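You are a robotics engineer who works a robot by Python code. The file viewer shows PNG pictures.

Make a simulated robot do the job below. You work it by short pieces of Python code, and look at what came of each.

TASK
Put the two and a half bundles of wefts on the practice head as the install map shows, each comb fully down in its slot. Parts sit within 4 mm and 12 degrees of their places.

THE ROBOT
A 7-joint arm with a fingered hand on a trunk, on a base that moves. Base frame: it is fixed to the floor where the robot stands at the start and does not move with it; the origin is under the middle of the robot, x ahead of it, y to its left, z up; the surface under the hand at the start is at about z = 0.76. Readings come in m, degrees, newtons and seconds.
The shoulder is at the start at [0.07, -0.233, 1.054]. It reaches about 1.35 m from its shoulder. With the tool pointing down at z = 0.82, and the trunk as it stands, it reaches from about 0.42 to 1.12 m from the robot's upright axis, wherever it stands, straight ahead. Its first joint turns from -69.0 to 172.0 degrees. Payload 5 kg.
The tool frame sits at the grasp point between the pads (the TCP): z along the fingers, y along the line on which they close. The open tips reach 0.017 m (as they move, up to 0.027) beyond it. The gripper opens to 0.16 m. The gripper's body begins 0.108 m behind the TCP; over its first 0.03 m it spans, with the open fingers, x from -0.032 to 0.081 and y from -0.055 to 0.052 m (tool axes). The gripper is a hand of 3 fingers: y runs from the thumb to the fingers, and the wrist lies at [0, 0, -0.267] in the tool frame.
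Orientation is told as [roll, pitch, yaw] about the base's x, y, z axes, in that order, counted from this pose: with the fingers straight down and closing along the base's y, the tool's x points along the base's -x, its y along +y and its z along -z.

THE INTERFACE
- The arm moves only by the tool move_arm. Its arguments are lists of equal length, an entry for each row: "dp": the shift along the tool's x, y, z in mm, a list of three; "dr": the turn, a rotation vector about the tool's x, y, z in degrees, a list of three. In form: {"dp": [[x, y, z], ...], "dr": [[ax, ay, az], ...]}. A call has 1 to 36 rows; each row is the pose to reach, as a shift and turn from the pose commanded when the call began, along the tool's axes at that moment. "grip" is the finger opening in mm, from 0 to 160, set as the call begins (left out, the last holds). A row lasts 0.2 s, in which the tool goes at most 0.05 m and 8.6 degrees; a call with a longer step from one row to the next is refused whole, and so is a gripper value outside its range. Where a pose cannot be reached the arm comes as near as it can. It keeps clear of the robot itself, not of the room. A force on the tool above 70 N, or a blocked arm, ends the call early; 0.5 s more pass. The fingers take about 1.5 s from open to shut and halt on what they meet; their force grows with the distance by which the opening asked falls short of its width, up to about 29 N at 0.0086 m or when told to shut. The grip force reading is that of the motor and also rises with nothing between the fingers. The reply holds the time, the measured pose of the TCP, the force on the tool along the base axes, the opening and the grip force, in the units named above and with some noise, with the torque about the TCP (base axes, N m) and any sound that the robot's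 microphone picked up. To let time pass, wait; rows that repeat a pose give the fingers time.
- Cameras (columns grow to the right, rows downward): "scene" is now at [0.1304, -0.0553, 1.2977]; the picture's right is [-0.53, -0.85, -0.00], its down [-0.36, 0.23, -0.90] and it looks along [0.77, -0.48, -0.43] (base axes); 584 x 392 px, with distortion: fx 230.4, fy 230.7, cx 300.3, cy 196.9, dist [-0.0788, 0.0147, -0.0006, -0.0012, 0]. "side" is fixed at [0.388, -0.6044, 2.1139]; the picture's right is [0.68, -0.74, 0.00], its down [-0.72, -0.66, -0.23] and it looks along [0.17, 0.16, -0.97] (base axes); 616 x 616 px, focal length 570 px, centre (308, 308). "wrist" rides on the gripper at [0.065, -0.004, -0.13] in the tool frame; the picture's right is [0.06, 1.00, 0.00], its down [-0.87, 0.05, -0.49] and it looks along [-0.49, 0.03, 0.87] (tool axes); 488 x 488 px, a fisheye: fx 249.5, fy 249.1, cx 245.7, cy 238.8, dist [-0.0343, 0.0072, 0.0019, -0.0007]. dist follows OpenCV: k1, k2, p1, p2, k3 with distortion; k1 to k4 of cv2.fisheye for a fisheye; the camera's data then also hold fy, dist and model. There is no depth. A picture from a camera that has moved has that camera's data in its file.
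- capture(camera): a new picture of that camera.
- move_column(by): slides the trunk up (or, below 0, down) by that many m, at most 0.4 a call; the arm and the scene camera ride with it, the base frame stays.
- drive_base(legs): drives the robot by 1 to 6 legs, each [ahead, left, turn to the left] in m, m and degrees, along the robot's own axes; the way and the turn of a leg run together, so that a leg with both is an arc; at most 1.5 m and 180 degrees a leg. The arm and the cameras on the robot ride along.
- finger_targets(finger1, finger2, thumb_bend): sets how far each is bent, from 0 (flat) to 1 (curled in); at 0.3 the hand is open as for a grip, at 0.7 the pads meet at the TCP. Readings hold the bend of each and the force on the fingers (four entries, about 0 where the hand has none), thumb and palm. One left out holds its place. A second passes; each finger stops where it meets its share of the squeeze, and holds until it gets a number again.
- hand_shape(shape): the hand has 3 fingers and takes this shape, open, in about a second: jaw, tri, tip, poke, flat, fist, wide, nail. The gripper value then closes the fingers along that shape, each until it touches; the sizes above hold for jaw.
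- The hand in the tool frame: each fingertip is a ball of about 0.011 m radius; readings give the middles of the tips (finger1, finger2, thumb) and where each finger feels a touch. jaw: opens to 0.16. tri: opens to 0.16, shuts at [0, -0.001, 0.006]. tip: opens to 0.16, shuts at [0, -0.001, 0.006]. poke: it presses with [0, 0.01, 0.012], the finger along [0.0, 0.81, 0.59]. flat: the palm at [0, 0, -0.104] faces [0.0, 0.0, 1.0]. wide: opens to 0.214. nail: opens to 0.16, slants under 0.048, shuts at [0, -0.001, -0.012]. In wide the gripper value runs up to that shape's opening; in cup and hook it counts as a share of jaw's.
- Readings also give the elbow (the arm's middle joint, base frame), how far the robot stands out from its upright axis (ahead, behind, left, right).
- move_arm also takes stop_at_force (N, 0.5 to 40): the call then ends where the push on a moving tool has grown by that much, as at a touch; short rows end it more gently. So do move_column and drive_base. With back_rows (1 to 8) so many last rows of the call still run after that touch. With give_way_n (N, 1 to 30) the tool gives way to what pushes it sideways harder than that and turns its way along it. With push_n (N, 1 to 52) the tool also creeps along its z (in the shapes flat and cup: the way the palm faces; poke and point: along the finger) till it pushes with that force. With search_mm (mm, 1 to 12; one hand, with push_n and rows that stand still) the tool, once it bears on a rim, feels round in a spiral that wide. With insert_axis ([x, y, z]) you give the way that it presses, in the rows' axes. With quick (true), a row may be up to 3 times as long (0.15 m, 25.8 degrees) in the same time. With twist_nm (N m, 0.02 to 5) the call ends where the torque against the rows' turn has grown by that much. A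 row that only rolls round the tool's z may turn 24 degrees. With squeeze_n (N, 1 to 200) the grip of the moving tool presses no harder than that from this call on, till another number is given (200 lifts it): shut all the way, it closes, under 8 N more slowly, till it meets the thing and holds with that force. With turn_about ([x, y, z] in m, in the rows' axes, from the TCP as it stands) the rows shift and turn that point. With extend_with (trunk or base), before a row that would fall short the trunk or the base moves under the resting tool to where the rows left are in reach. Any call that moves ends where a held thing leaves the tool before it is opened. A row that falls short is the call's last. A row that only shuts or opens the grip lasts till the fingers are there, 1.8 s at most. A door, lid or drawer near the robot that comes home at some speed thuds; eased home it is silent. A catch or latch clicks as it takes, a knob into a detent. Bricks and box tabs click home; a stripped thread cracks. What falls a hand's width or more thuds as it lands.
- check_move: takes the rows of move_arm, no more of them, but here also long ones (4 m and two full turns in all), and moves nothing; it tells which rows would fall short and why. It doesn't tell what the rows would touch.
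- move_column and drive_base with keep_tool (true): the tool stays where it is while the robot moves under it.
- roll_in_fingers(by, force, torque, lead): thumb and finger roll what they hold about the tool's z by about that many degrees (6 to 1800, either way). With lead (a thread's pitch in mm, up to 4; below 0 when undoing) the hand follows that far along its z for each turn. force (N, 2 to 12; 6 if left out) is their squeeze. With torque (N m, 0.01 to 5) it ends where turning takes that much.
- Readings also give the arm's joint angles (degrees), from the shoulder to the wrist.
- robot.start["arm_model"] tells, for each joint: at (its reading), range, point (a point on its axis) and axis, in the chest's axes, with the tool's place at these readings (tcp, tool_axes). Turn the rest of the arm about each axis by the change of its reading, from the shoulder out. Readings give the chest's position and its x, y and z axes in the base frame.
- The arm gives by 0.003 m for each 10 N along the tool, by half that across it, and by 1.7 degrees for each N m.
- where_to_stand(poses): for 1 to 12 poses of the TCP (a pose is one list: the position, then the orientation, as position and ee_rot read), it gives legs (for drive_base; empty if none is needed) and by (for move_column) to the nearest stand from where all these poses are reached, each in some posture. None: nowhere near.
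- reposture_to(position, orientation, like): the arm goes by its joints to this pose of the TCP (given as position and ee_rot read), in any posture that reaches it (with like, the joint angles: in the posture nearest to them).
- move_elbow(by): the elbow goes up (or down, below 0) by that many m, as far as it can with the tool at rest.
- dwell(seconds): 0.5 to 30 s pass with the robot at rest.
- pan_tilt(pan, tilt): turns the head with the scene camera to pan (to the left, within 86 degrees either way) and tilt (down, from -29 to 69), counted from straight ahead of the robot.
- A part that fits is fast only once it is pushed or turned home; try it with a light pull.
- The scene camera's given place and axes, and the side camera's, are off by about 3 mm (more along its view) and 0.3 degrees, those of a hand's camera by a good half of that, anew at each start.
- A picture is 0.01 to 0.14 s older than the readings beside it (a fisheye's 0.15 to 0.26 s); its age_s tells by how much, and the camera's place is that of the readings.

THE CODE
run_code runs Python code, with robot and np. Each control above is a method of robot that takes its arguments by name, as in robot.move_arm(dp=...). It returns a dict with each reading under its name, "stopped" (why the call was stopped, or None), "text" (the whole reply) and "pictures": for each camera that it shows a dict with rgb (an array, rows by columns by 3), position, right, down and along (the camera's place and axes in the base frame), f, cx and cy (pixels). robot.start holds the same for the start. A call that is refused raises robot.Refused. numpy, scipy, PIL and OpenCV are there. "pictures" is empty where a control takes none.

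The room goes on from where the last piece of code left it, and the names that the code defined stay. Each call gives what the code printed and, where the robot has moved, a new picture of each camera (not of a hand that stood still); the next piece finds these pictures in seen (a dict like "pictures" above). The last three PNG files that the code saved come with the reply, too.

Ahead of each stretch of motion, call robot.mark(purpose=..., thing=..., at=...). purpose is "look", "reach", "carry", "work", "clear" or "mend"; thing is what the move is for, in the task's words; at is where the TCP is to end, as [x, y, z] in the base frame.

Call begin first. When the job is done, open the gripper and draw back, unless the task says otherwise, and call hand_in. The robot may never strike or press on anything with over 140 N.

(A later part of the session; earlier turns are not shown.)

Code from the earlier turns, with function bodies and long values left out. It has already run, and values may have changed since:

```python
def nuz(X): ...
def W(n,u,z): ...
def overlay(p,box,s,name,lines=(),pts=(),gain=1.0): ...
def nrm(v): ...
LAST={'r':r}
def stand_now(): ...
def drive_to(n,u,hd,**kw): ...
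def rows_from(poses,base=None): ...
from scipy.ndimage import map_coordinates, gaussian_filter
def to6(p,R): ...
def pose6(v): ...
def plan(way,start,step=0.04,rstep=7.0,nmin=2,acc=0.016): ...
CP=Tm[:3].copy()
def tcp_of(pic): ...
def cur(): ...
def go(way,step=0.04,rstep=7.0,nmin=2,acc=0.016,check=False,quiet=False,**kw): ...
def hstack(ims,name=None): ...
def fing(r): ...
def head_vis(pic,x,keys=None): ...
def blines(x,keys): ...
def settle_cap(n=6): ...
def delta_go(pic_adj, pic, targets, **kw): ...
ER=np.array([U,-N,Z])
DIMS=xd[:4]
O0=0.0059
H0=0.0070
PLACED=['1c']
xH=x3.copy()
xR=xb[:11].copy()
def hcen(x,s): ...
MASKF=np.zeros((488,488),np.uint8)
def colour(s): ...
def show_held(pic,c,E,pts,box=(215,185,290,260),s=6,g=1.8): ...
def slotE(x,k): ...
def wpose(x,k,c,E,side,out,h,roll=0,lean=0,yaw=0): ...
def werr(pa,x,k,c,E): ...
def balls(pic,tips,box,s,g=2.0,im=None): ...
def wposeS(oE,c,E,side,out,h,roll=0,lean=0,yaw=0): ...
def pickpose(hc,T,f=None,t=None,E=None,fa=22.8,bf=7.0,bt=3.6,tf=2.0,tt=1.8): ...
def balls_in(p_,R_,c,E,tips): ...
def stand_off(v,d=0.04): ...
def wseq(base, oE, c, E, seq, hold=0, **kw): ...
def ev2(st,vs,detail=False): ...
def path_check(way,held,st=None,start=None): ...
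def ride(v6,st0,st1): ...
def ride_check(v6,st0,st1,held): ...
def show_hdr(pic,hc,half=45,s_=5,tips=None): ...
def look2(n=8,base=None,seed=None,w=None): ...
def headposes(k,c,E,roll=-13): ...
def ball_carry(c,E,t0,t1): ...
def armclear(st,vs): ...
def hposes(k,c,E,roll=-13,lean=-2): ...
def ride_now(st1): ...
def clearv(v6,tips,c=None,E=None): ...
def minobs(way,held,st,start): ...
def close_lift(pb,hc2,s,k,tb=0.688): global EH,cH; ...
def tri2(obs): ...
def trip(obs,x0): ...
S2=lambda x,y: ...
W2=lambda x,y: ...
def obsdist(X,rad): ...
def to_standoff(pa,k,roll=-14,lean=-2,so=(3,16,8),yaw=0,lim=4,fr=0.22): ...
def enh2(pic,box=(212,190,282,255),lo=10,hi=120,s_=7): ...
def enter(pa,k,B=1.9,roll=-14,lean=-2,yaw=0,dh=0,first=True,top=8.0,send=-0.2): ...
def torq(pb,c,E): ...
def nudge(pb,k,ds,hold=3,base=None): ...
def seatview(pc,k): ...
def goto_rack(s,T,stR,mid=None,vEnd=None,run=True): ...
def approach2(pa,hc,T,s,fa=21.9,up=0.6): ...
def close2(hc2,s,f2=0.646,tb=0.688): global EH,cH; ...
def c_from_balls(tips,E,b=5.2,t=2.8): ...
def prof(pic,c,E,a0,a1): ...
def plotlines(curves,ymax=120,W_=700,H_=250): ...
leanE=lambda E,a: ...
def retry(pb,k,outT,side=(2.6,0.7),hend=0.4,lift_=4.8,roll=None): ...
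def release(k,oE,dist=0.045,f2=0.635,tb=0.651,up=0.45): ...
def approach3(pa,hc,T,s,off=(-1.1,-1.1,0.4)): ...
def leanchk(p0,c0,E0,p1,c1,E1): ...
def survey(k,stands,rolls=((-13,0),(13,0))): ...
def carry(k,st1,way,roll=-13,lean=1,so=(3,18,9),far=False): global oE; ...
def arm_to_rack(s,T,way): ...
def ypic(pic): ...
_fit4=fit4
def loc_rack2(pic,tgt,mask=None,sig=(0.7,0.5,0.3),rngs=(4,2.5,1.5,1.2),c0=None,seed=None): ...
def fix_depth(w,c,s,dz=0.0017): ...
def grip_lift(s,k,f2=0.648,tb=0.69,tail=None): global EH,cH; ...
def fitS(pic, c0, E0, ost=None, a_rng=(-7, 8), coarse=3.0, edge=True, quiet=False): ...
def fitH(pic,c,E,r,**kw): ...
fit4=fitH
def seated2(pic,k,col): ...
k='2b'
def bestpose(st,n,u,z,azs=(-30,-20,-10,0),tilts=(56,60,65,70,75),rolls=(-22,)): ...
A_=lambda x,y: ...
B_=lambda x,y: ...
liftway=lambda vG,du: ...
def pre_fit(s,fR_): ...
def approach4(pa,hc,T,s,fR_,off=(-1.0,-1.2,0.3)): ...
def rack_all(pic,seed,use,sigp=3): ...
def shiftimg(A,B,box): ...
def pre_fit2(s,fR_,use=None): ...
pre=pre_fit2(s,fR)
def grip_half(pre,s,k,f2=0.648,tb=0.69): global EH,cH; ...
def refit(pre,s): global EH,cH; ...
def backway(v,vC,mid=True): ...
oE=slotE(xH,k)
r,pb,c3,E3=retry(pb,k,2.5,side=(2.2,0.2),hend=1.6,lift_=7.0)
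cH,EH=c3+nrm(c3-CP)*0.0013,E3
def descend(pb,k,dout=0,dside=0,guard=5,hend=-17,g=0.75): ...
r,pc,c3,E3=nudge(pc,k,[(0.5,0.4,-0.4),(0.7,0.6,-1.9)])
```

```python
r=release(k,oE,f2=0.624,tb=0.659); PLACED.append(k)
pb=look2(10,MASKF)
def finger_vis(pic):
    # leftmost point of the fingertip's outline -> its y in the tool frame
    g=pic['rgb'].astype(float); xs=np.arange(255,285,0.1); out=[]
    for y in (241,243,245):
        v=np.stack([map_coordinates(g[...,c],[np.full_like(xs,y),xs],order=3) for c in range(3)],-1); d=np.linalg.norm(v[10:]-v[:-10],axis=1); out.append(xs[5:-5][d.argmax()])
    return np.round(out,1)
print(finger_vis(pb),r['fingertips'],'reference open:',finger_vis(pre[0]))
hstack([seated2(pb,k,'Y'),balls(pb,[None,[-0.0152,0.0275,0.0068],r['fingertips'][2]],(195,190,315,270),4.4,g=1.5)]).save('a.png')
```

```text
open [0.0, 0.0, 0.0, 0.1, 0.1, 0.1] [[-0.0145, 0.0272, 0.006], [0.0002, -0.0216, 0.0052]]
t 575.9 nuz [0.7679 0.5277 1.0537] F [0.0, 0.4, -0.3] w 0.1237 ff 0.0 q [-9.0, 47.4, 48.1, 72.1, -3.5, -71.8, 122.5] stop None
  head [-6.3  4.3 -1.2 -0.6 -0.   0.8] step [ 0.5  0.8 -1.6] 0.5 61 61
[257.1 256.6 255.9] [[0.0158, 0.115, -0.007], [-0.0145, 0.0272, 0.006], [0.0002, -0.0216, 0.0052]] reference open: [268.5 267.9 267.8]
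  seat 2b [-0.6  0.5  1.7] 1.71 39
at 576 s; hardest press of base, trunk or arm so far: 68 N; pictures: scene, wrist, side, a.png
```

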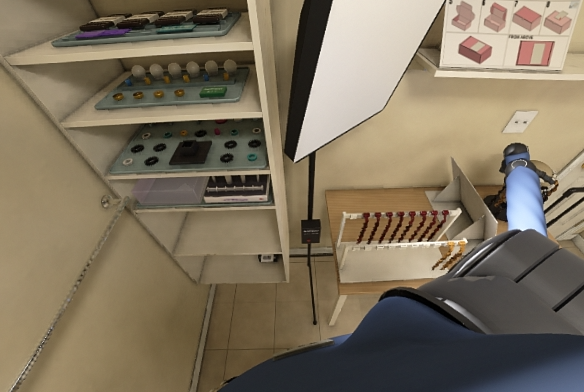

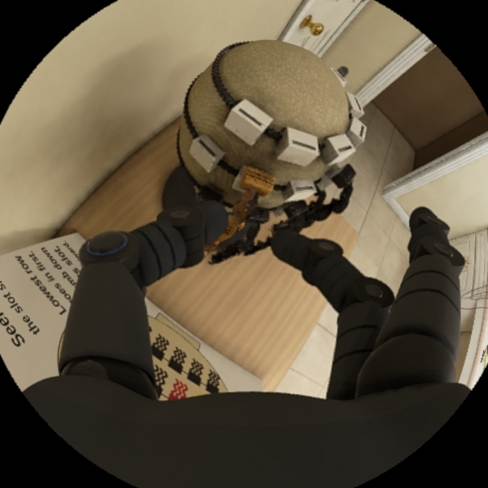

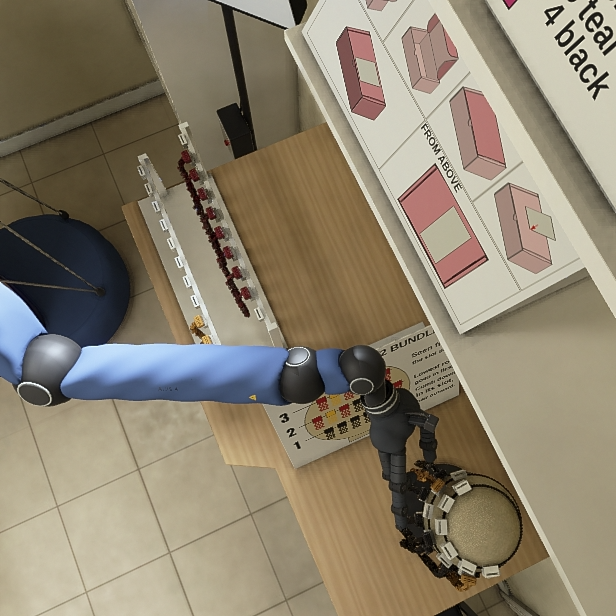

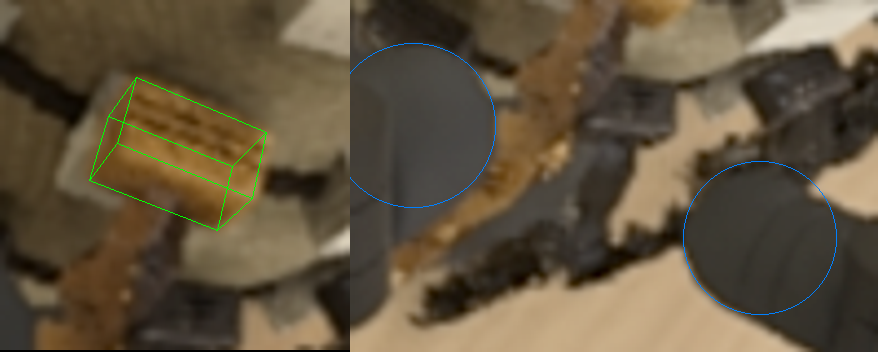

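```python
fR2=np.array([-0.0152,0.0269,0.0068])
s=(1,1); k='2a'; T=52
def opose(s,T): 
    vG=pickpose(hcen(xR,s),T,f=fR2,bf=6.3,bt=3.6,tf=1.5,tt=2.3,fa=21.9); return vG,stand_off(vG)
vG,vO=opose(s,T); st0=stand_now(); v0=to6(*cur()); stR=(-0.35,-0.58,0,1.528)
print(ev2(stR,[vO,vG],True)); ride_check(v0,st0,stR,False); ride_now(stR); v1=ride(v0,st0,stR)
way=[[0.415,0.28,1.085,-52,52,-24],[0.42,0.0,1.095,-22,54,-22],[0.49,-0.19,1.085,-8,53,-22],vO]
path_check(way,False,stR,v1); print(minobs(way,False,stR,v1))
```

```text
(array([18., 29., 29., 17.,  3.]), array([0.54, 0.54, 0.54, 0.54, 0.54]), array([ -3.,  27.,  27., 110., -35., -60., 120.]))
  ride hand {'map': 48, 'head': 27} arm {} ends [  0.473   0.422   1.055 -73.743  46.91  -24.349]
  ride arm (real elbow) {}
  hand {'rackF': 56, 'rackB': -1, 'map': 43} arm [{}, {}, {}] margin [16. 20. 20. -8. -7.] best 20.0
{'rackB': [155, 147, 133, 124, 124, 126, 129, 124, 125, 126, 126, 127, 127, 123, 114, 102, 86, 68, 43, 19, 4, -1]}
at 576 s; hardest press of base, trunk or arm so far: 68 N; pictures: none, as the robot has not moved
```

```python
def at_standoff(s):
    r=LAST['r']; w=settle_cap(); pa,hc=loc_rack2(w,s,seed=[-2,0.5,1.5,0.1,0.3,0.2]); print(nuz(hc).round(4),r['fingertips']); print(balls_in(*tcp_of(pa),hc,ER,[fR2,r['fingertips'][2]]))
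    show_hdr(pa,hc,tips=r['fingertips']).save('a.png'); return pa,hc
robot.mark(purpose='reach',thing='red weft on the rack',at=[float(x) for x in W(*vG[:3])])
r=drive_to(*stR[:3]); r=go(way,check=True,step=0.045)
pa,hc=at_standoff(s)
```

```text
t 578.4 nuz [0.4616 0.4198 1.0559] F [0.0, 0.7, 0.5] w 0.1237 ff 0.0 q [-9.1, 47.3, 48.1, 72.3, -3.5, -71.9, 122.5] stop None
stand [-0.355 -0.591 -0.1    1.528]
t 583.4 nuz [ 0.5486 -0.2381  1.0589] F [-0.1, -0.1, 0.2] w 0.1237 ff 0.1 q [0.9, 13.8, 38.6, 115.8, -43.1, -66.1, 110.6] stop None
   rows 20 err [-1.3 -2.  -0.5 -0.2  0.1  0.1]
  rack [-2.1  0.3 -0.   0.   0.5  0.3] [ 1.3 -0.3  0.1] 0.83 4
[ 0.5923 -0.2265  1.0374] [[0.0158, 0.115, -0.007], [-0.0145, 0.0272, 0.006], [0.0002, -0.0216, 0.0052]]
[array([17.8, 47.7, 17.4]), array([-33.1,  47.2,  16.4])]
at 583 s; hardest press of base, trunk or arm so far: 68 N; pictures: scene, wrist, side, a.png
```

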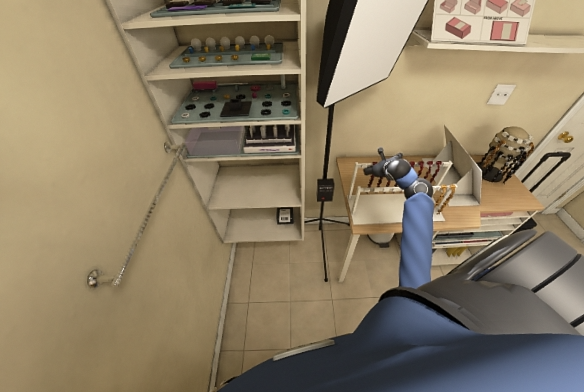

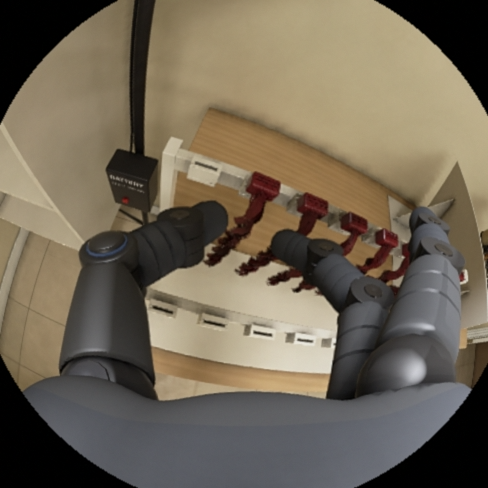

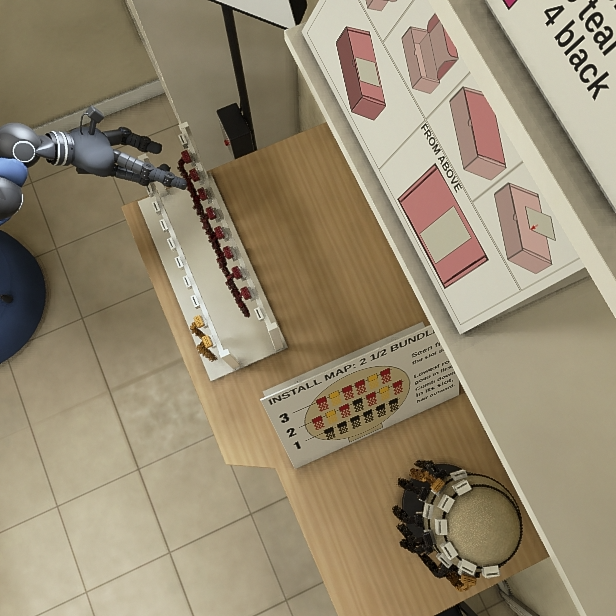

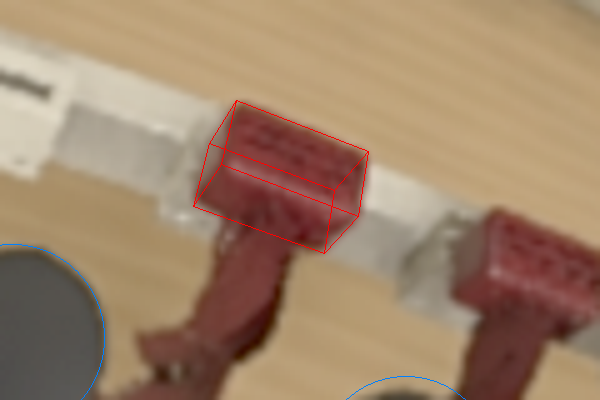

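```python
def approach4(pa,hc,T,s,fR_,off=(-1.0,-1.2,0.3)):
    vG=pickpose(hc+np.array(off)*1e-3@ER,T,f=fR_,bf=6.3,bt=3.6,tf=1.5,tt=2.3,fa=21.9)
    r=delta_go(pa,None,[stand_off(vG,0.015),vG],step=0.014,acc=0.012); print('  ff',r['finger forces'])
    return pre_fit2(s,fR_)
pre=approach4(pa,hc,T,s,fR2,off=(-1.8,-1.0,0.5))
```

```text
t 584.9 nuz [ 0.5901 -0.2332  1.0449] F [0.1, 0.0, 0.3] w 0.1237 ff 0.2 q [2.1, 16.7, 34.8, 110.3, -35.2, -63.6, 106.3] stop None
  ff [0.1, 0.3, 0.0, 0.0, 0.0, 0.0]
  held [-0.0026  0.0056  0.0096] d [-1.4 -0.2 -0.3] [-0.6 -0.2] sd 0.76 69 balls [array([23. ,  7.7,  2.9]), array([-27.8,   6.6,   2.2])]
[-4.1  1.8 -1.8 -0.4  0.3  0.3] 0.73 [55, 31, 12]
  depth corrections [ 0.7 -1.1]
  held [-0.0025  0.0056  0.0094] d [0. 0. 0.] [-0.6 -0.2] sd 0.77 71 balls [array([23.1,  7.6,  2.7]), array([-27.8,   6.5,   2. ])]
  balls [array([23.1,  7.6,  2.7]), array([-27.8,   6.5,   2. ])]
at 585 s; hardest press of base, trunk or arm so far: 68 N; pictures: scene, wrist, side, a.png
```

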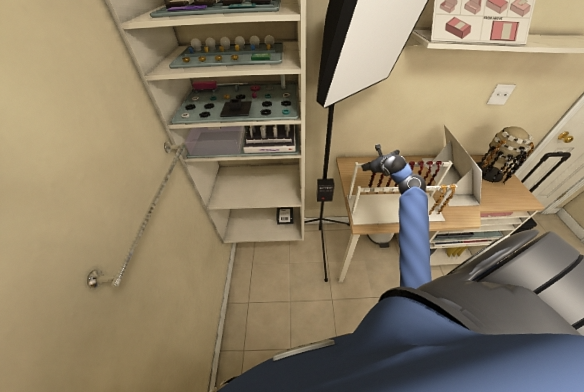

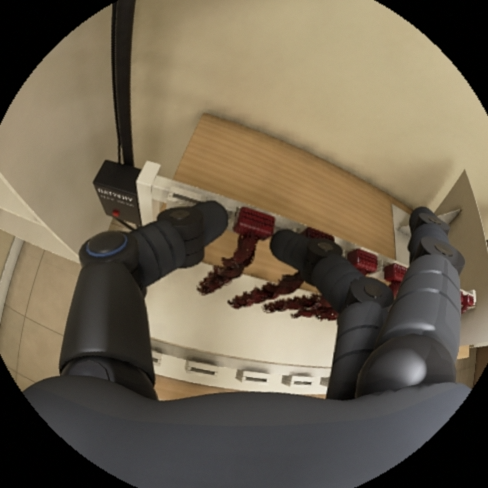

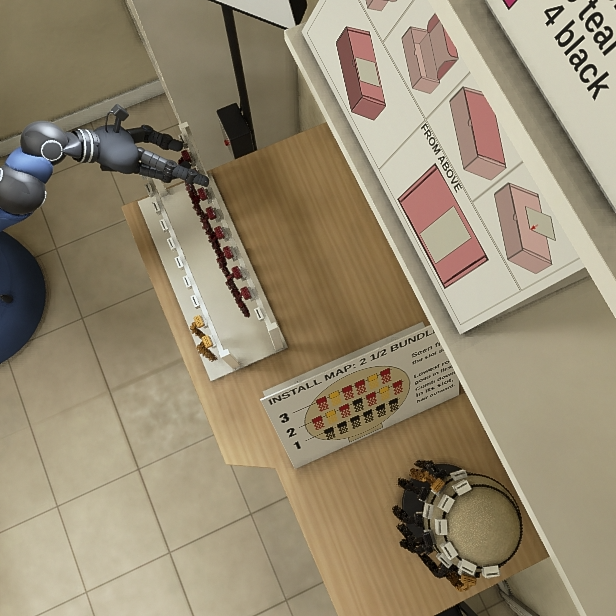

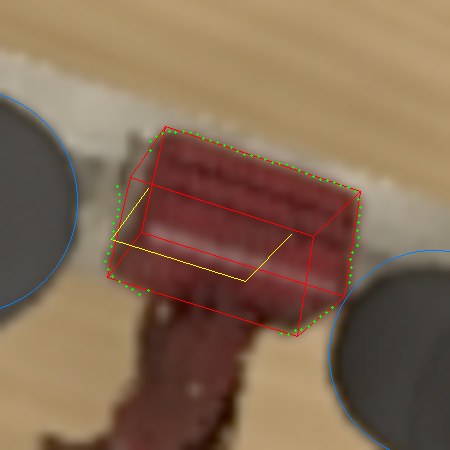

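```python
pre=(pre[0],pre[1]+nrm(pre[1]-CP)*0.0012,pre[2],pre[3])
cH,EH=pre[1]+[0,0.001,0],pre[2]; tips=[[0.0158,0.115,-0.007],[-0.015,0.026,0.007],[0,-0.013,0.004]]
survey(k,[(0.08,-0.5,0),(0.08,-0.5,15),(0.1,-0.55,15),(0.08,-0.45,25),(0.1,-0.45,15)],rolls=((-12,-2),(13,0)))
```

```text
-12 -2 [   0.838    0.56     1.05  -111.039   51.662  -35.463]  55.7 3b   |  13.7 3a   |  20.9 2a   ||  35.8 3b   |   6.8 2a   |   7.8 2a  
   (0.08, -0.5, 0)   7 wall -9 | -50 wall-22 | -50 wall-62 | -50 wall-31
   (0.08, -0.5, 15)   8 wall -9 |  11 wall 10 | -50 wall-58 | -50 wall-21
   (0.1, -0.55, 15) -50 wall -3 |   1 wall 11 |  17 wall 18 |  -6 wall 17
   (0.08, -0.45, 25)  11 wall-15 |  14 wall  3 |   4 wall-73 |   8 wall  0
   (0.1, -0.45, 15)   5 wall-21 |   5 wall -5 |  10 wall-70 |  14 wall -4
13 0 [  0.826   0.558   1.053 -91.14   52.011  -3.407]  47.5 3b   |  12.9 h2b  |  18.0 3a   ||  35.8 3b   |   6.8 2a   |   7.8 2a  
   (0.08, -0.5, 0)  21 wall 42 |  27 wall 59 |  26 wall 59 |  21 wall 59
   (0.08, -0.5, 15)  23 wall 43 |  27 wall 59 |  23 wall 59 |  13 wall 59
   (0.1, -0.55, 15)  16 wall 49 |  21 wall 59 |  20 wall 59 |   4 wall 59
   (0.08, -0.45, 25)  22 wall 37 |  31 wall 59 |  26 wall 59 |   9 wall 59
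   (0.1, -0.45, 15)  16 rackB 29 |  22 rackB 51 |  24 wall 59 |  14 wall 59
at 585 s; hardest press of base, trunk or arm so far: 68 N; pictures: none, as the robot has not moved
```

```python
st0=stand_now(); st1=(0.08,-0.5,0,1.528); v1=np.array([0.755,0.50,1.125,-83,53,-12]); vC=ride(v1,st1,st0); print(vC.round(3))
def plan_back(vC,mids,dz=0.009):
    v=to6(*cur())+[0,0,dz,0,0,0]; way=backway(v,vC); way=way[:-1]+mids+[vC]
    return v,way
mids=[[0.385,0.14,1.165,-45,57,-18]]
v,way=plan_back(vC,mids); path_check(way,True,start=v); ride_check(vC,st0,st1,True)
dp,dr=rows_from([pose6(x) for x in plan(way,v,0.045)]); c_=robot.check_move(dp=dp,dr=dr); print(c_['text'][:60])
if 'would fall short' not in c_:
    r=grip_half(pre,s,k)
    v,way=plan_back(vC,mids,0); r=go(way,check=True,step=0.045,acc=0.013); fing(r)
    w=refit(pre,s)
```

```text
[  0.319   0.41    1.125 -83.1    53.    -12.   ]
  hand {'rackF': -1, 'rackB': -12} arm [{}, {}, {}] margin [11. 13. 13. -7. -8.] best 13.0
  ride hand {'map': 59, 'head': 55} arm {'rackF': 56, 'rackB': 51} ends [  0.755   0.5     1.125 -83.     53.    -12.   ]
every row is in reach
fingertips at the last pose, as now be
    {'finger forces': [0.1, 12.9, 0.0, 0.1, 10.0, 0.0], 'fingertips': [[0.0158, 0.115, -0.007], [-0.015, 0.0255, 0.0067], [0.0001, -0.0126, 0.0037]]}
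   [-0.8, 1.9, 0.3] [0.1, 0.62, 0.69]
t 587.4 nuz [ 0.5914 -0.2359  1.0536] F [1.1, 1.4, -0.4] w 0.1117 ff 5.1 q [3.0, 16.4, 35.4, 110.7, -36.9, -64.5, 106.9] stop None
    {'finger forces': [0.0, 4.3, 0.0, 0.0, 5.6, 0.0], 'fingertips': [[0.0158, 0.115, -0.007], [-0.0145, 0.029, 0.0055], [-0.0001, -0.0094, 0.0032]]}
    {'finger forces': [0.0, 5.7, 0.0, 0.0, 7.4, 0.0], 'fingertips': [[0.0158, 0.115, -0.007], [-0.0146, 0.0263, 0.0068], [-0.0008, -0.0126, 0.0038]]}
t 594.7 nuz [0.3188 0.4093 1.1249] F [-0.1, -0.7, -0.1] w 0.113 ff 10.0 q [-27.6, 42.7, 56.6, 92.2, 3.2, -82.9, 139.3] stop None
   rows 24 err [ 0.6 -1.2 -1.5  0.1 -0.1  0.1]
    {'finger forces': [0.0, 9.5, 0.1, 0.0, 9.2, 0.1], 'fingertips': [[0.0158, 0.115, -0.007], [-0.0153, 0.0249, 0.0073], [0.0001, -0.0104, 0.0029]]}
  held [-0.002   0.0077  0.0112] d [ 0.3 -1.4  0.8] [ 4.2 -0.1] sd 0.54 41 balls [array([19.8,  8.3,  2.8]), array([-18.8,   9.8,   6.1])]
  held [-0.002   0.0077  0.0112] d [-0. -0. -0.] [ 0.1 -0.1] sd 0.53 41 balls [array([19.8,  8.3,  2.8]), array([-18.8,   9.8,   6.1])]
at 595 s; hardest press of base, trunk or arm so far: 68 N; pictures: scene, wrist, side, a.png, b.png
```

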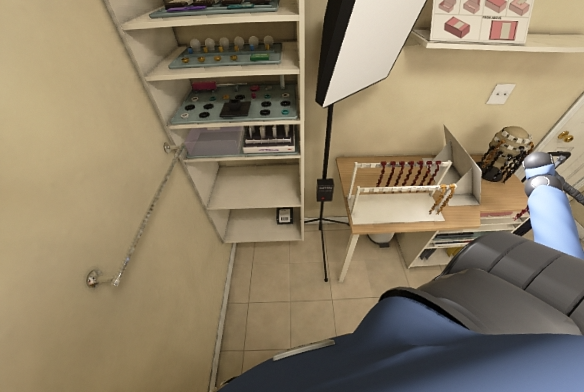

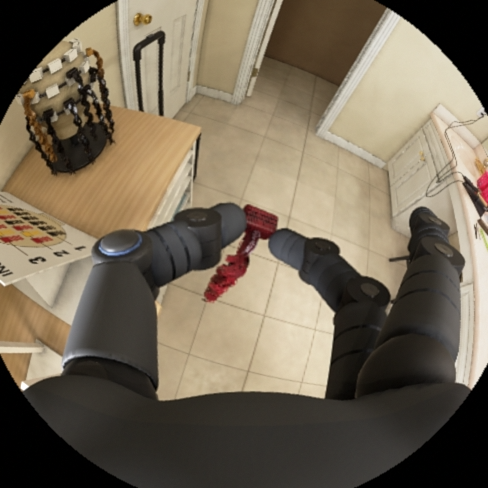

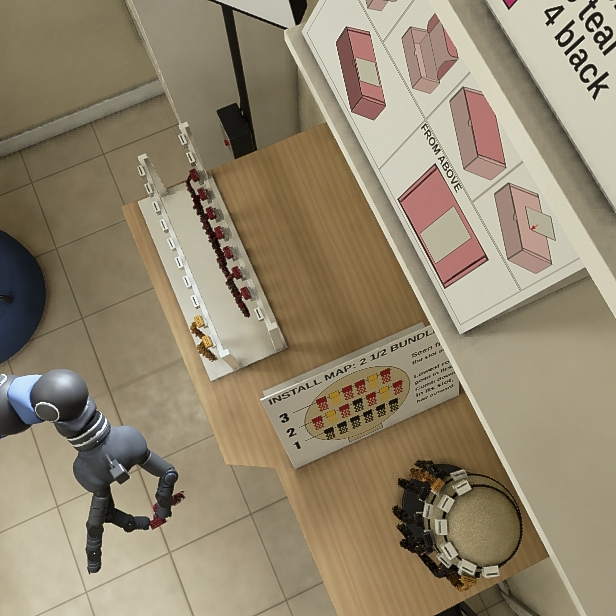

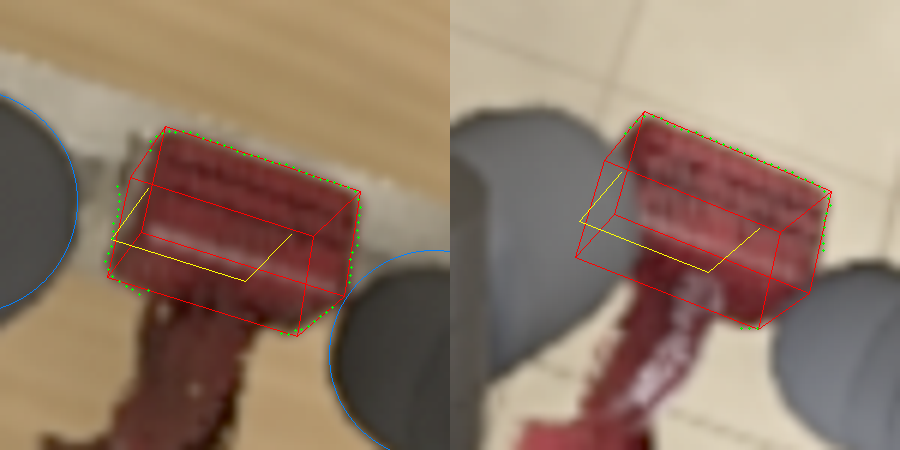

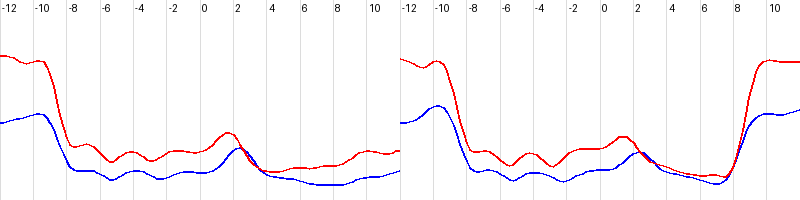

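```python
EH=leanE(EH,-2.5); oE=slotE(xH,k); tips=LAST['r']['fingertips']
hp=hposes(k,cH,EH,10,0); print(np.round(hp,3),armclear(st1,hp))
if ride_now(st1)>0.03:
    r=drive_to(*st1[:3]); fing(r)
    pa=look2(seed=[-3,0,0,0,0,0.4]); print(werr(pa,xH,k,cH,EH))
    c3,E3,pts=fit4(pa,cH,EH,r,sw=0.5)
    hp=hposes(k,cH,EH,10,0); print(armclear(stand_now(),hp))
    hstack([show_held(pa,cH,EH,pts,g=1.4), overlay(pa,(120,0,345,225),2,None,blines(xH,['2a','2b','3a','3b']) ,gain=1.3)]).save('a.png')
```

```text
[[  0.834   0.537   1.059 -92.007  53.62  -10.105]
 [  0.828   0.556   1.052 -92.007  53.62  -10.105]
 [  0.833   0.559   1.037 -99.555  49.347 -22.749]]  22 wall 49 |  28 wall 65 |  28 wall 65 |  11 wall 65
  ride arm (real elbow) {}
t 597.6 nuz [0.7426 0.5046 1.1254] F [0.7, 0.5, 0.2] w 0.113 ff 9.4 q [-27.7, 42.7, 56.6, 92.2, 3.3, -83.0, 139.3] stop None
stand [ 0.079 -0.502 -0.8    1.529]
    {'finger forces': [0.1, 9.5, 0.0, 0.0, 9.3, 0.0], 'fingertips': [[0.0158, 0.115, -0.007], [-0.0153, 0.0249, 0.0073], [0.0001, -0.0104, 0.0029]]}
  head [-6.   2.5  0.3 -0.1  0.   0.8] step [-3.   2.5  0.3] 0.42 72 73
[93.  39.3 72.3  8.4 -1.3 10.3]
  held [-0.0025  0.0075  0.0111] d [ 0.   0.4 -0.3] [-1.5 -0.1] sd 0.79 24 balls [array([19.6,  8.5,  2.5]), array([-19. ,   9.3,   6.1])]
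 22 wall 50 |  28 wall 65 |  28 wall 65 |  11 wall 65
at 599 s; hardest press of base, trunk or arm so far: 68 N; pictures: scene, wrist, side, a.png
```

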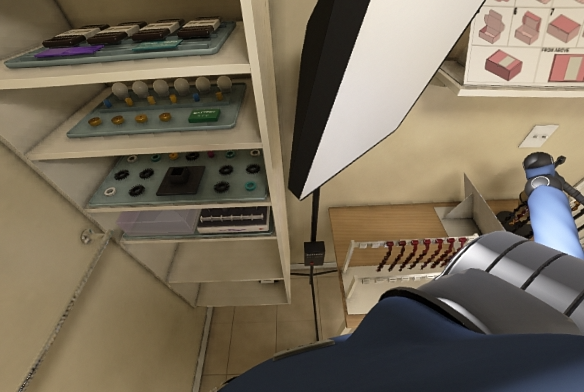

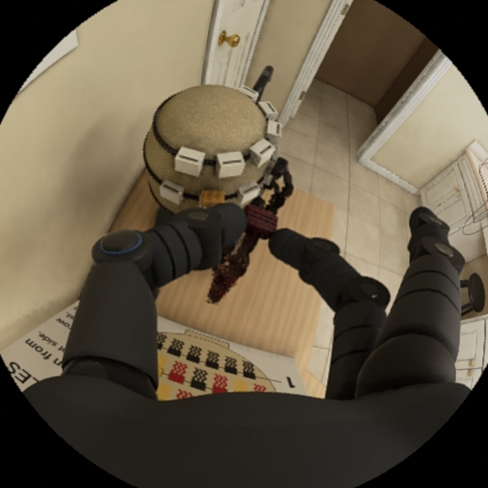

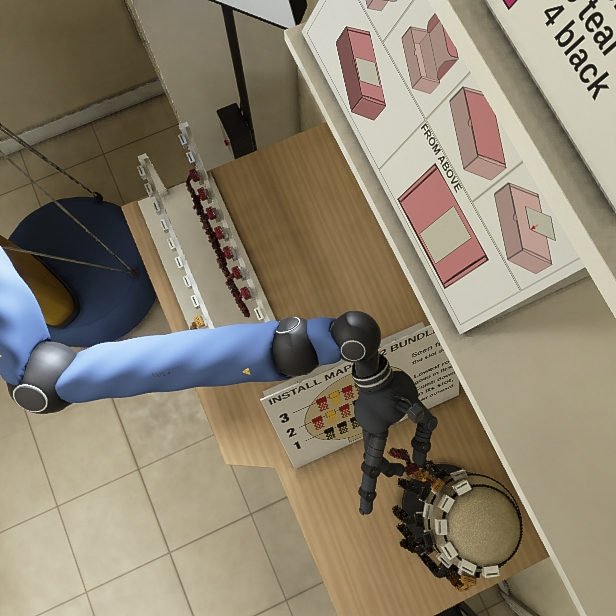

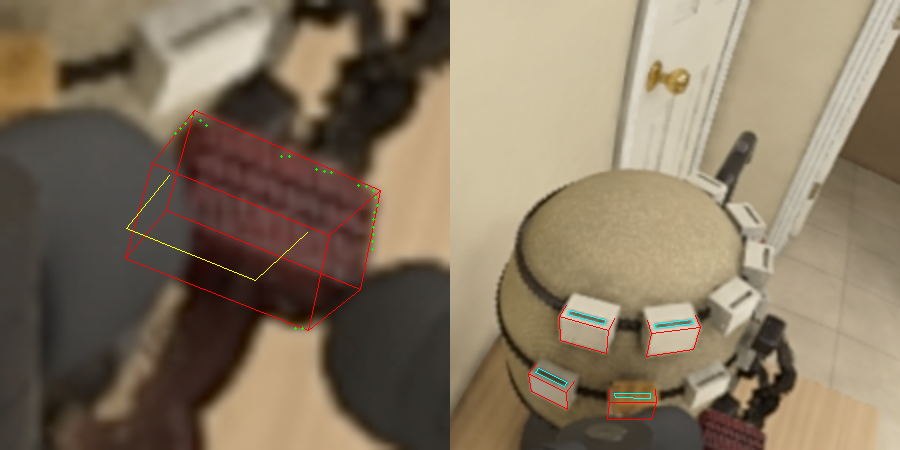

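```python
pa0=pa
pa=to_standoff(pa,k,roll=10,lean=0,so=(0.5,7,10.5))
```

```text
clear (np.float64(13.5), 'W:3a')
  arm  20 rackB 48 |  24 rackB 67 |  27 wall 95 |  14 wall 95
  hand {'head': -4, 'wall': 59}
t 601.4 nuz [0.8337 0.5515 1.061 ] F [0.9, -0.5, 0.4] w 0.1129 ff 9.7 q [-15.7, 53.2, 38.5, 68.9, 11.8, -79.6, 147.6] stop None
    {'finger forces': [0.0, 9.4, 0.1, 0.1, 9.1, 0.0], 'fingertips': [[0.0158, 0.115, -0.007], [-0.0153, 0.0249, 0.0073], [0.0001, -0.0104, 0.0029]]}
  head [-3.8  3.4 -0.5 -0.   0.2  1. ] step [ 2.2  1.  -0.8] 0.23 21 21
[-0.7  6.6  9.4  9.8  0.2  0.2]
  held [-0.0025  0.0071  0.0113] d [-0.4  0.3 -0.6] [-1.7 -0.1] sd 1.06 20 balls [array([19.9,  8.6,  2.8]), array([-18.6,   9.4,   6.4])]
at 601 s; hardest press of base, trunk or arm so far: 68 N; pictures: scene, wrist, side, a.png
```

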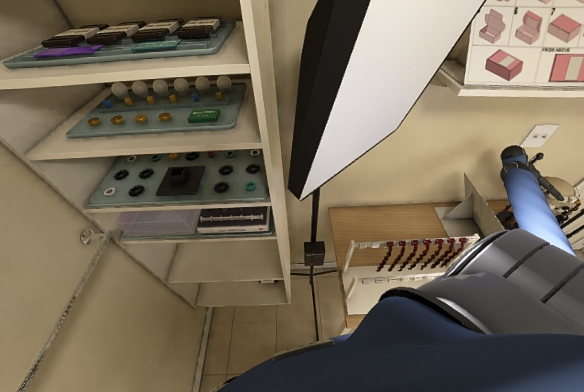

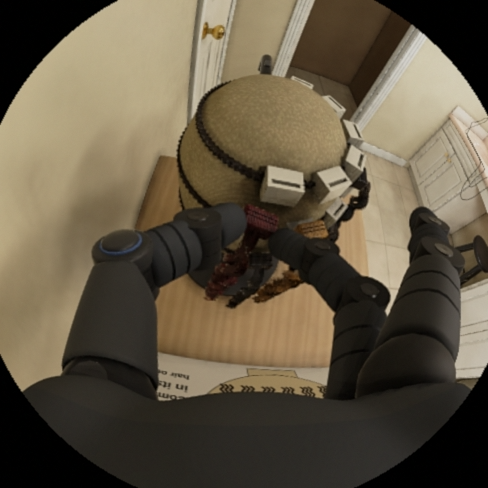

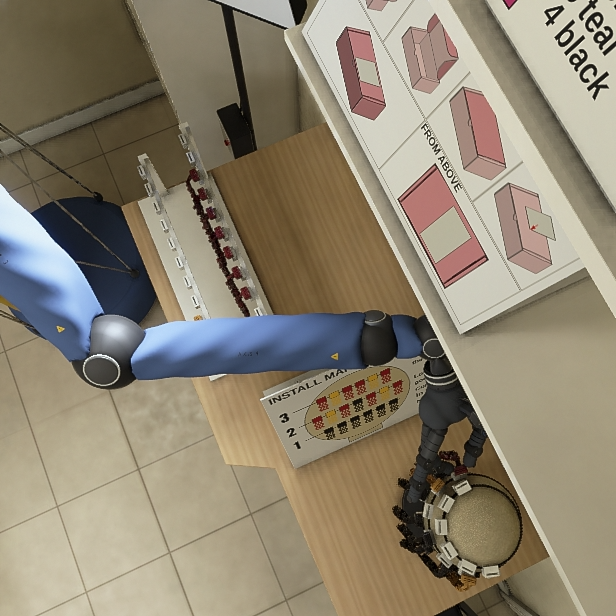

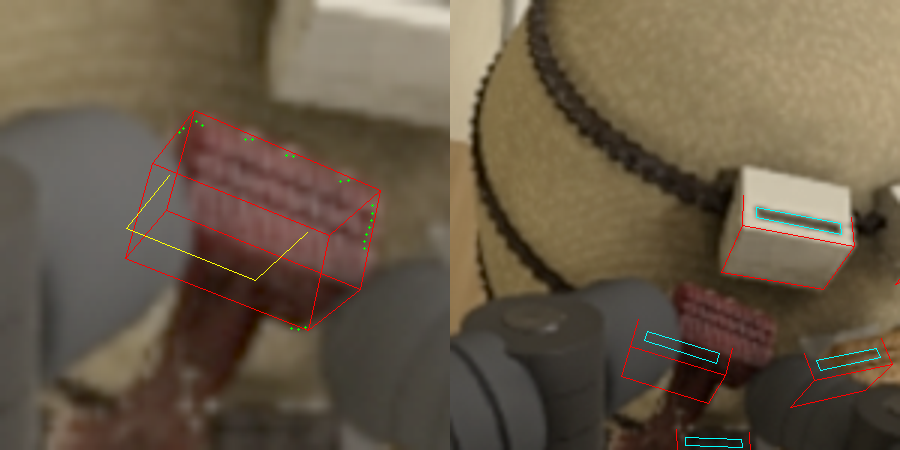

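```python
def rpic(pic):
    a=pic['rgb'].astype(float); sat=(a[...,0]-a[...,1])/(a[...,0]+a[...,1]+20); q=dict(pic); v=np.clip(230-sat*600,0,255); q['rgb']=np.repeat(v[...,None],3,2).astype(np.uint8); return q
def fitH(pic,c,E,r,**kw):
    if colour(s)=='Y':
        c_,E_=fitS(pic,c,E,coarse=2.0); return c_,E_,np.zeros((0,2))
    return _fit4(rpic(pic) if colour(s)=='R' else pic,c,E,r,**{k_:v for k_,v in kw.items() if k_!='dark'})
fit4=fitH
def enter(pa,k,B=1.7,roll=-13,lean=0,yaw=0,dh=0,bias=1.4,guard=3.2,end=-1.2):
    sg=np.sign(-roll); e=werr(pa,xH,k,cH,EH); top=e[2]
    seq=[(bias+1.8*sg,B+0.5*(e[1]-B),top-0.8),(bias+1.8*sg,B+0.1*(e[1]-B),top-2.2),(bias+1.6*sg,B,5.6+dh),(bias+1.2*sg,B,3.8+dh),(bias+0.5*sg,B,2.3+dh),(bias+(0.5*end+0.1)*sg,B,1.1+dh),(bias+end*sg,B,0.1+dh)]
    seq=[a+(roll,lean,yaw) for a in seq]
    print('  clear',min(clearv(wposeS(oE,cH,EH,*a),LAST['r']['fingertips']) for a in seq))
    r,base=wseq(tcp_of(pa),oE,cH,EH,seq,hold=3,stop_at_force=guard)
    if 'mean force' not in r or not r['mean force']: r['mean force']=r['wrist_force']
    pb=look2(); print(werr(pb,xH,k,cH,EH))
    c,E,pts=fit4(pb,cH,EH,r,sw=0.5); print(werr(pb,xH,k,c,E))
    hstack([show_held(pb,cH,EH,pts,g=1.5), overlay(pb,(170,110,320,260),3,None,blines(xH,head_vis(pb,xH)) ,gain=1.3)]).save('a.png')
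    return r,pb,c,E
c3,E3,pts=fit4(pa,cH,EH,LAST['r'],sw=0.5); fitS(pa,cH,EH,coarse=1.2,edge=False)
robot.mark(purpose='carry',thing='red weft into slot 2a',at=[float(x) for x in W(*wpose(xH,k,cH,EH,0,0,-15)[:3])])
r,pb,c3,E3=enter(pa,k,B=1.7,roll=10,lean=0,bias=1.0)
```

```text
held [-0.0024  0.0081  0.0114] d [ 0.5 -0.  -0.2] [-2.  -0.2] sd 1.68 32 balls [array([19. ,  9.1,  2.4]), array([-19.6,   9.6,   6.1])]
  stitch fit [-0.0024  0.0075  0.011 ] [ 0.    0.45 -0.5 ] contrast -34.9
  clear (np.float64(9.5), '2:h2b')
t 603.6 F [-0.47 -0.03  0.04] mean ff 9.2 9.9 tips [[24.9, 7.3], [-10.4, 2.9]] None
  head [-4.3  3.3  0.2 -0.1  0.1  0.8] step [-0.4 -0.1  0.7] 0.33 21 21
[ 0.8  2.9  1.3 10.   0.1  0. ]
  held [-0.0016  0.0088  0.0109] d [ 0.9 -0.2  0.8] [-0.9  0.1] sd 1.52 33 balls [array([18.8,  8.9,  1.4]), array([-19.8,  10.1,   4.9])]
[ 2.   2.8  2.   9.4 -0.1  0.8]
at 604 s; hardest press of base, trunk or arm so far: 68 N; pictures: scene, wrist, side, a.png
```

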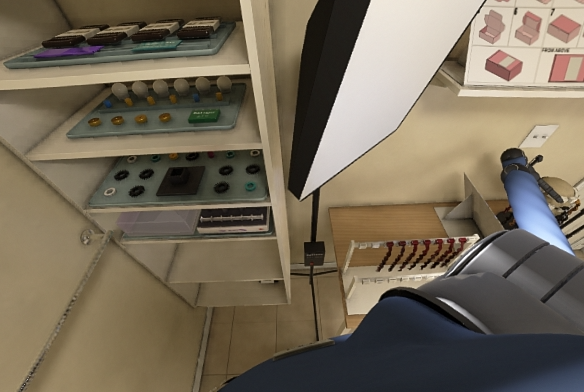

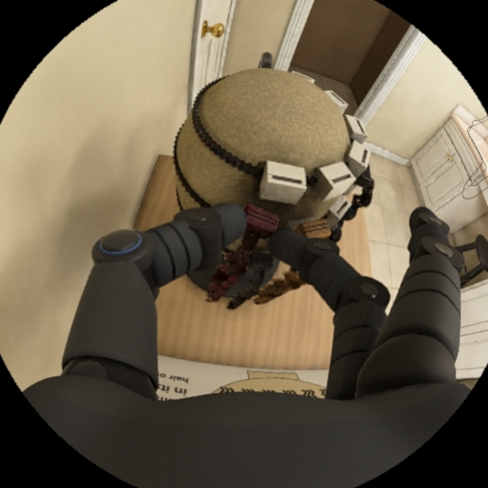

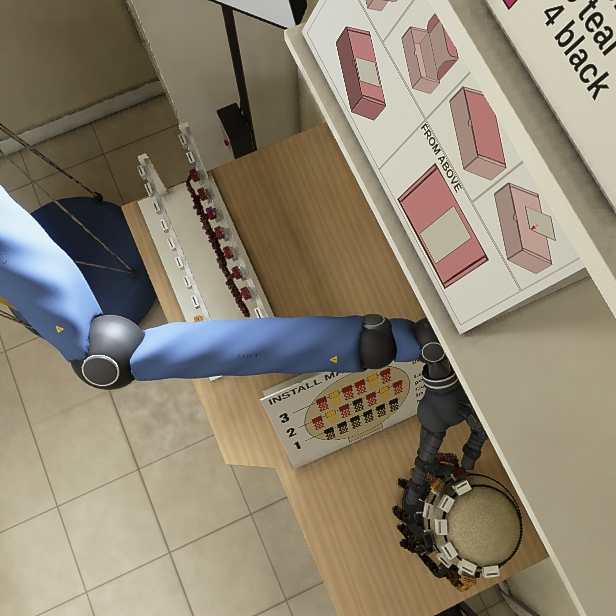

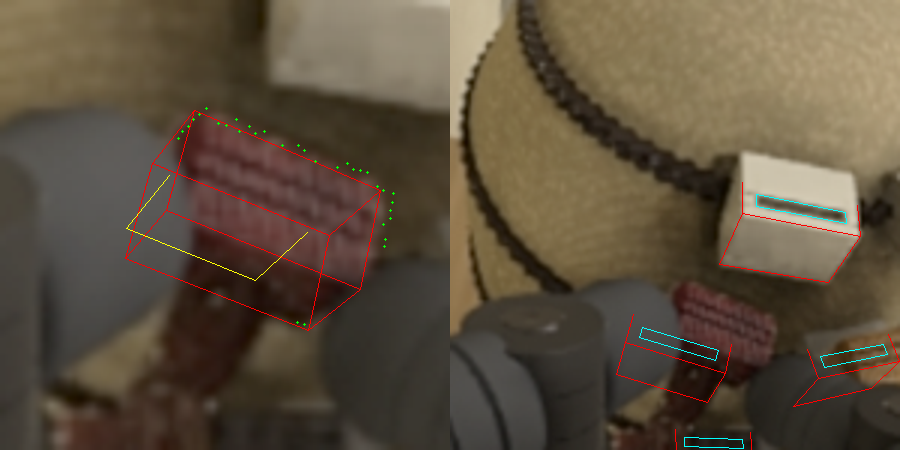

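```python
def fitH(pic,c,E,r,**kw):
    if colour(s)!='K':
        c_,E_=fitS(pic,c,E,coarse=1.3,edge=colour(s)=='Y'); return c_,E_,np.zeros((0,2))
    return _fit4(pic,c,E,r,**{k_:v for k_,v in kw.items() if k_!='dark'})
fit4=fitH
r,base,pc=descend(pb,k,dout=-0.2,dside=-0.1,guard=4.5,g=0.55)
```

```text
final roll, lean -1.0 -4.1
  clear (np.float64(7.0), '2:2a')
t 605.5 F [-1.74 -0.6  -0.1 ]  ff 8.5 10.5 tips [[24.9, 7.3], [-10.4, 2.9]] stopped in row 7: the force on the tool changed by as much as was asked; the commanded pose now lies on the row's line, as far along as the tool got
  head [-3.8  4.4  0.  -0.1  0.1  0.7] step [ 0.4  1.1 -0.1] 0.43 19 21
[ 1.2  3.5 -5.8 -0.7 -4.4 -0.5]
at 606 s; hardest press of base, trunk or arm so far: 68 N; pictures: scene, wrist, side, a.png
```

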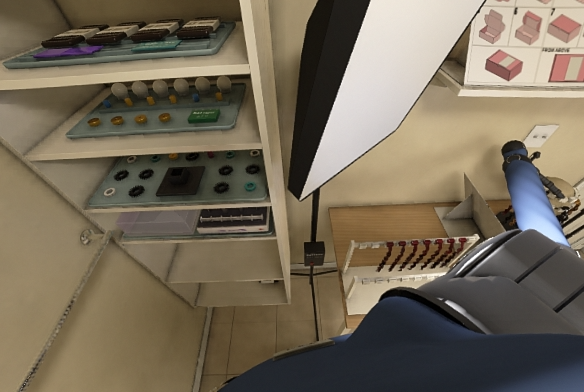

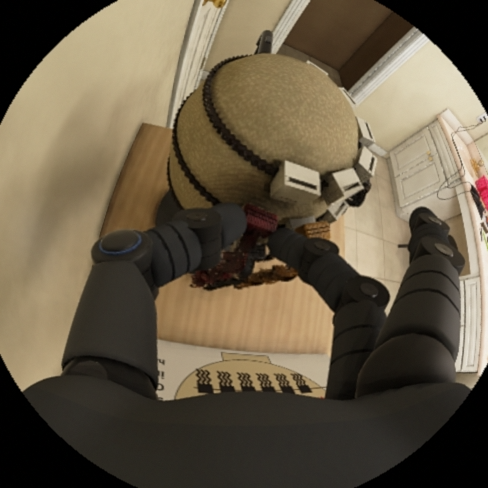

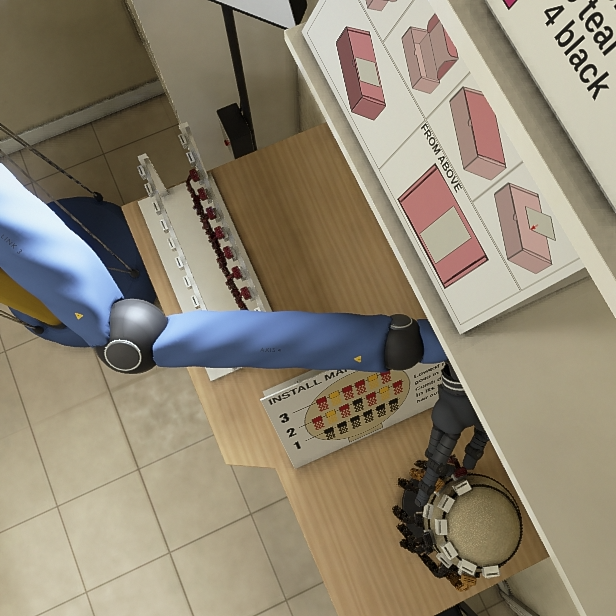

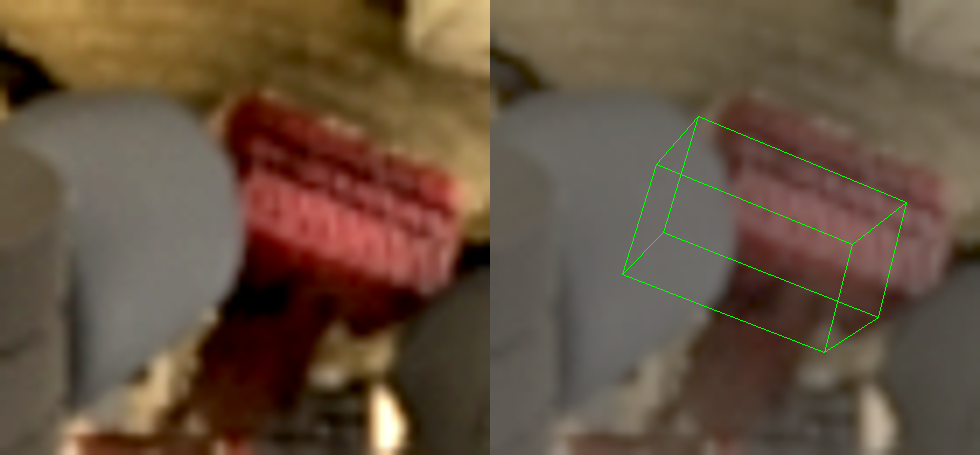

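```python
import inspect
print(k,s)
pc=look2(); seatview(pc,k)
r=LAST['r']; print(oE[1]@np.array(r.get('mean force') or r['wrist_force']), r['finger forces'], r['fingertips'])
```

```text
2a (1, 1)
  head [-3.7  4.4  0.1 -0.1  0.2  0.7] step [ 0.2 -0.   0. ] 0.4 19 21
[ 1.2  3.6 -5.8 -0.7 -4.4 -0.5]
[-1.7441 -0.5985 -0.1   ] [0.1, 8.5, 0.0, 0.0, 10.5, 0.0] [[0.0158, 0.115, -0.007], [-0.0153, 0.0249, 0.0073], [0.0001, -0.0104, 0.0029]]
at 606 s; hardest press of base, trunk or arm so far: 68 N; pictures: a.png
```

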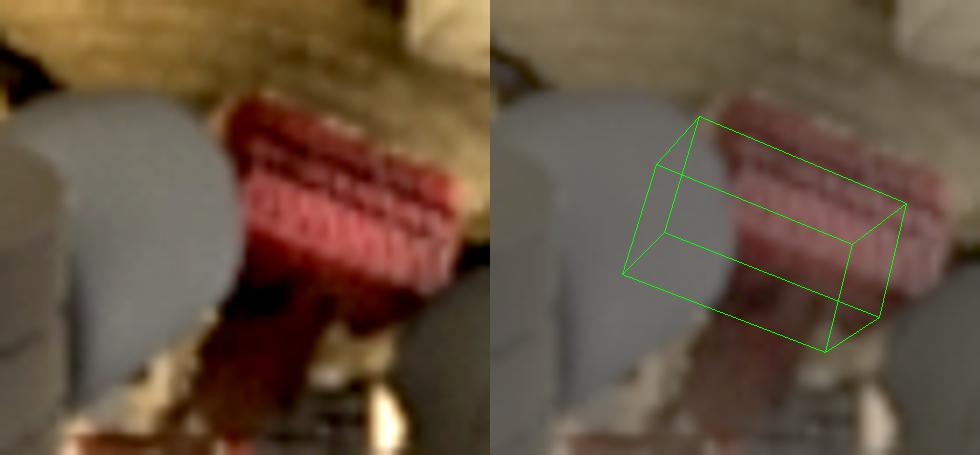

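```python
overlay(pc,(130,80,370,320),4,None,blines(xH,head_vis(pc,xH)),gain=1.3).save('a.png')
print(DIMS, O0,H0)
```

```text
[0.0231 0.0136 0.0139 0.0024] 0.0059 0.007
at 606 s; hardest press of base, trunk or arm so far: 68 N; pictures: a.png
```

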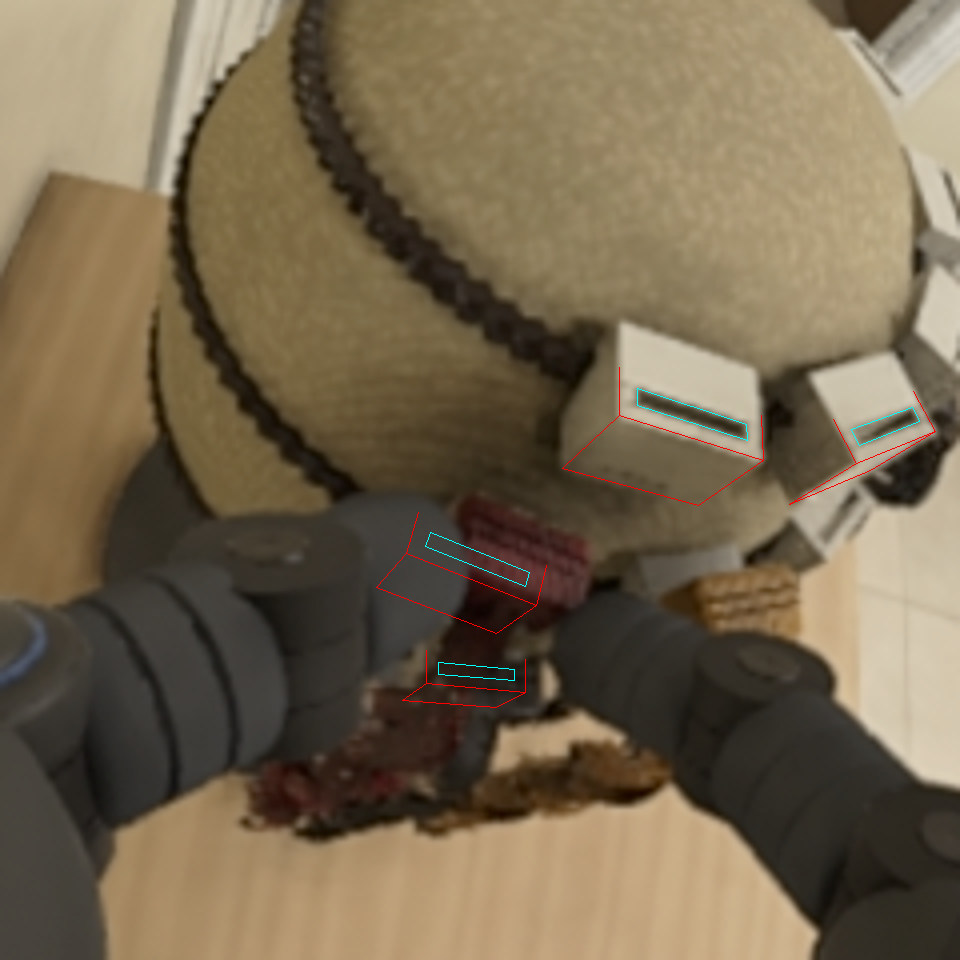

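```python
e=werr(pc,xH,k,cH,EH); print(e)
s0,o0,h0,r0,l0,y0=e
seq=[(s0-0.7,o0-0.3,h0-0.8,r0,l0,y0)]+[(s0-0.9,o0-0.6,h,r0,l0,y0) for h in (-8.2,-10,-11.5,-13,-14.5,-16,-17)]
print(min(clearv(wposeS(oE,cH,EH,*a),LAST['r']['fingertips']) for a in seq if a[2]>-15))
r,base=wseq(tcp_of(pc),oE,cH,EH,seq,hold=2,stop_at_force=5)
pc=look2(); seatview(pc,k)
```

```text
[ 1.2  3.6 -5.8 -0.7 -4.4 -0.5]
(np.float64(6.6), '2:2a')
t 607.6 F [-0.02  2.33  2.  ]  ff 10.0 10.1 tips [[24.9, 7.3], [-10.4, 2.9]] stopped in row 8: the force on the tool changed by as much as was asked; the commanded pose now lies on the row's line, as far along as the tool got
  head [-3.9  3.5 -0.6 -0.2  0.3  0.7] step [-0.2 -0.9 -0.6] 0.5 22 26
[  1.3   2.4 -11.7  -0.9  -4.2  -0.6]
at 608 s; hardest press of base, trunk or arm so far: 68 N; pictures: scene, wrist, side, a.png
```

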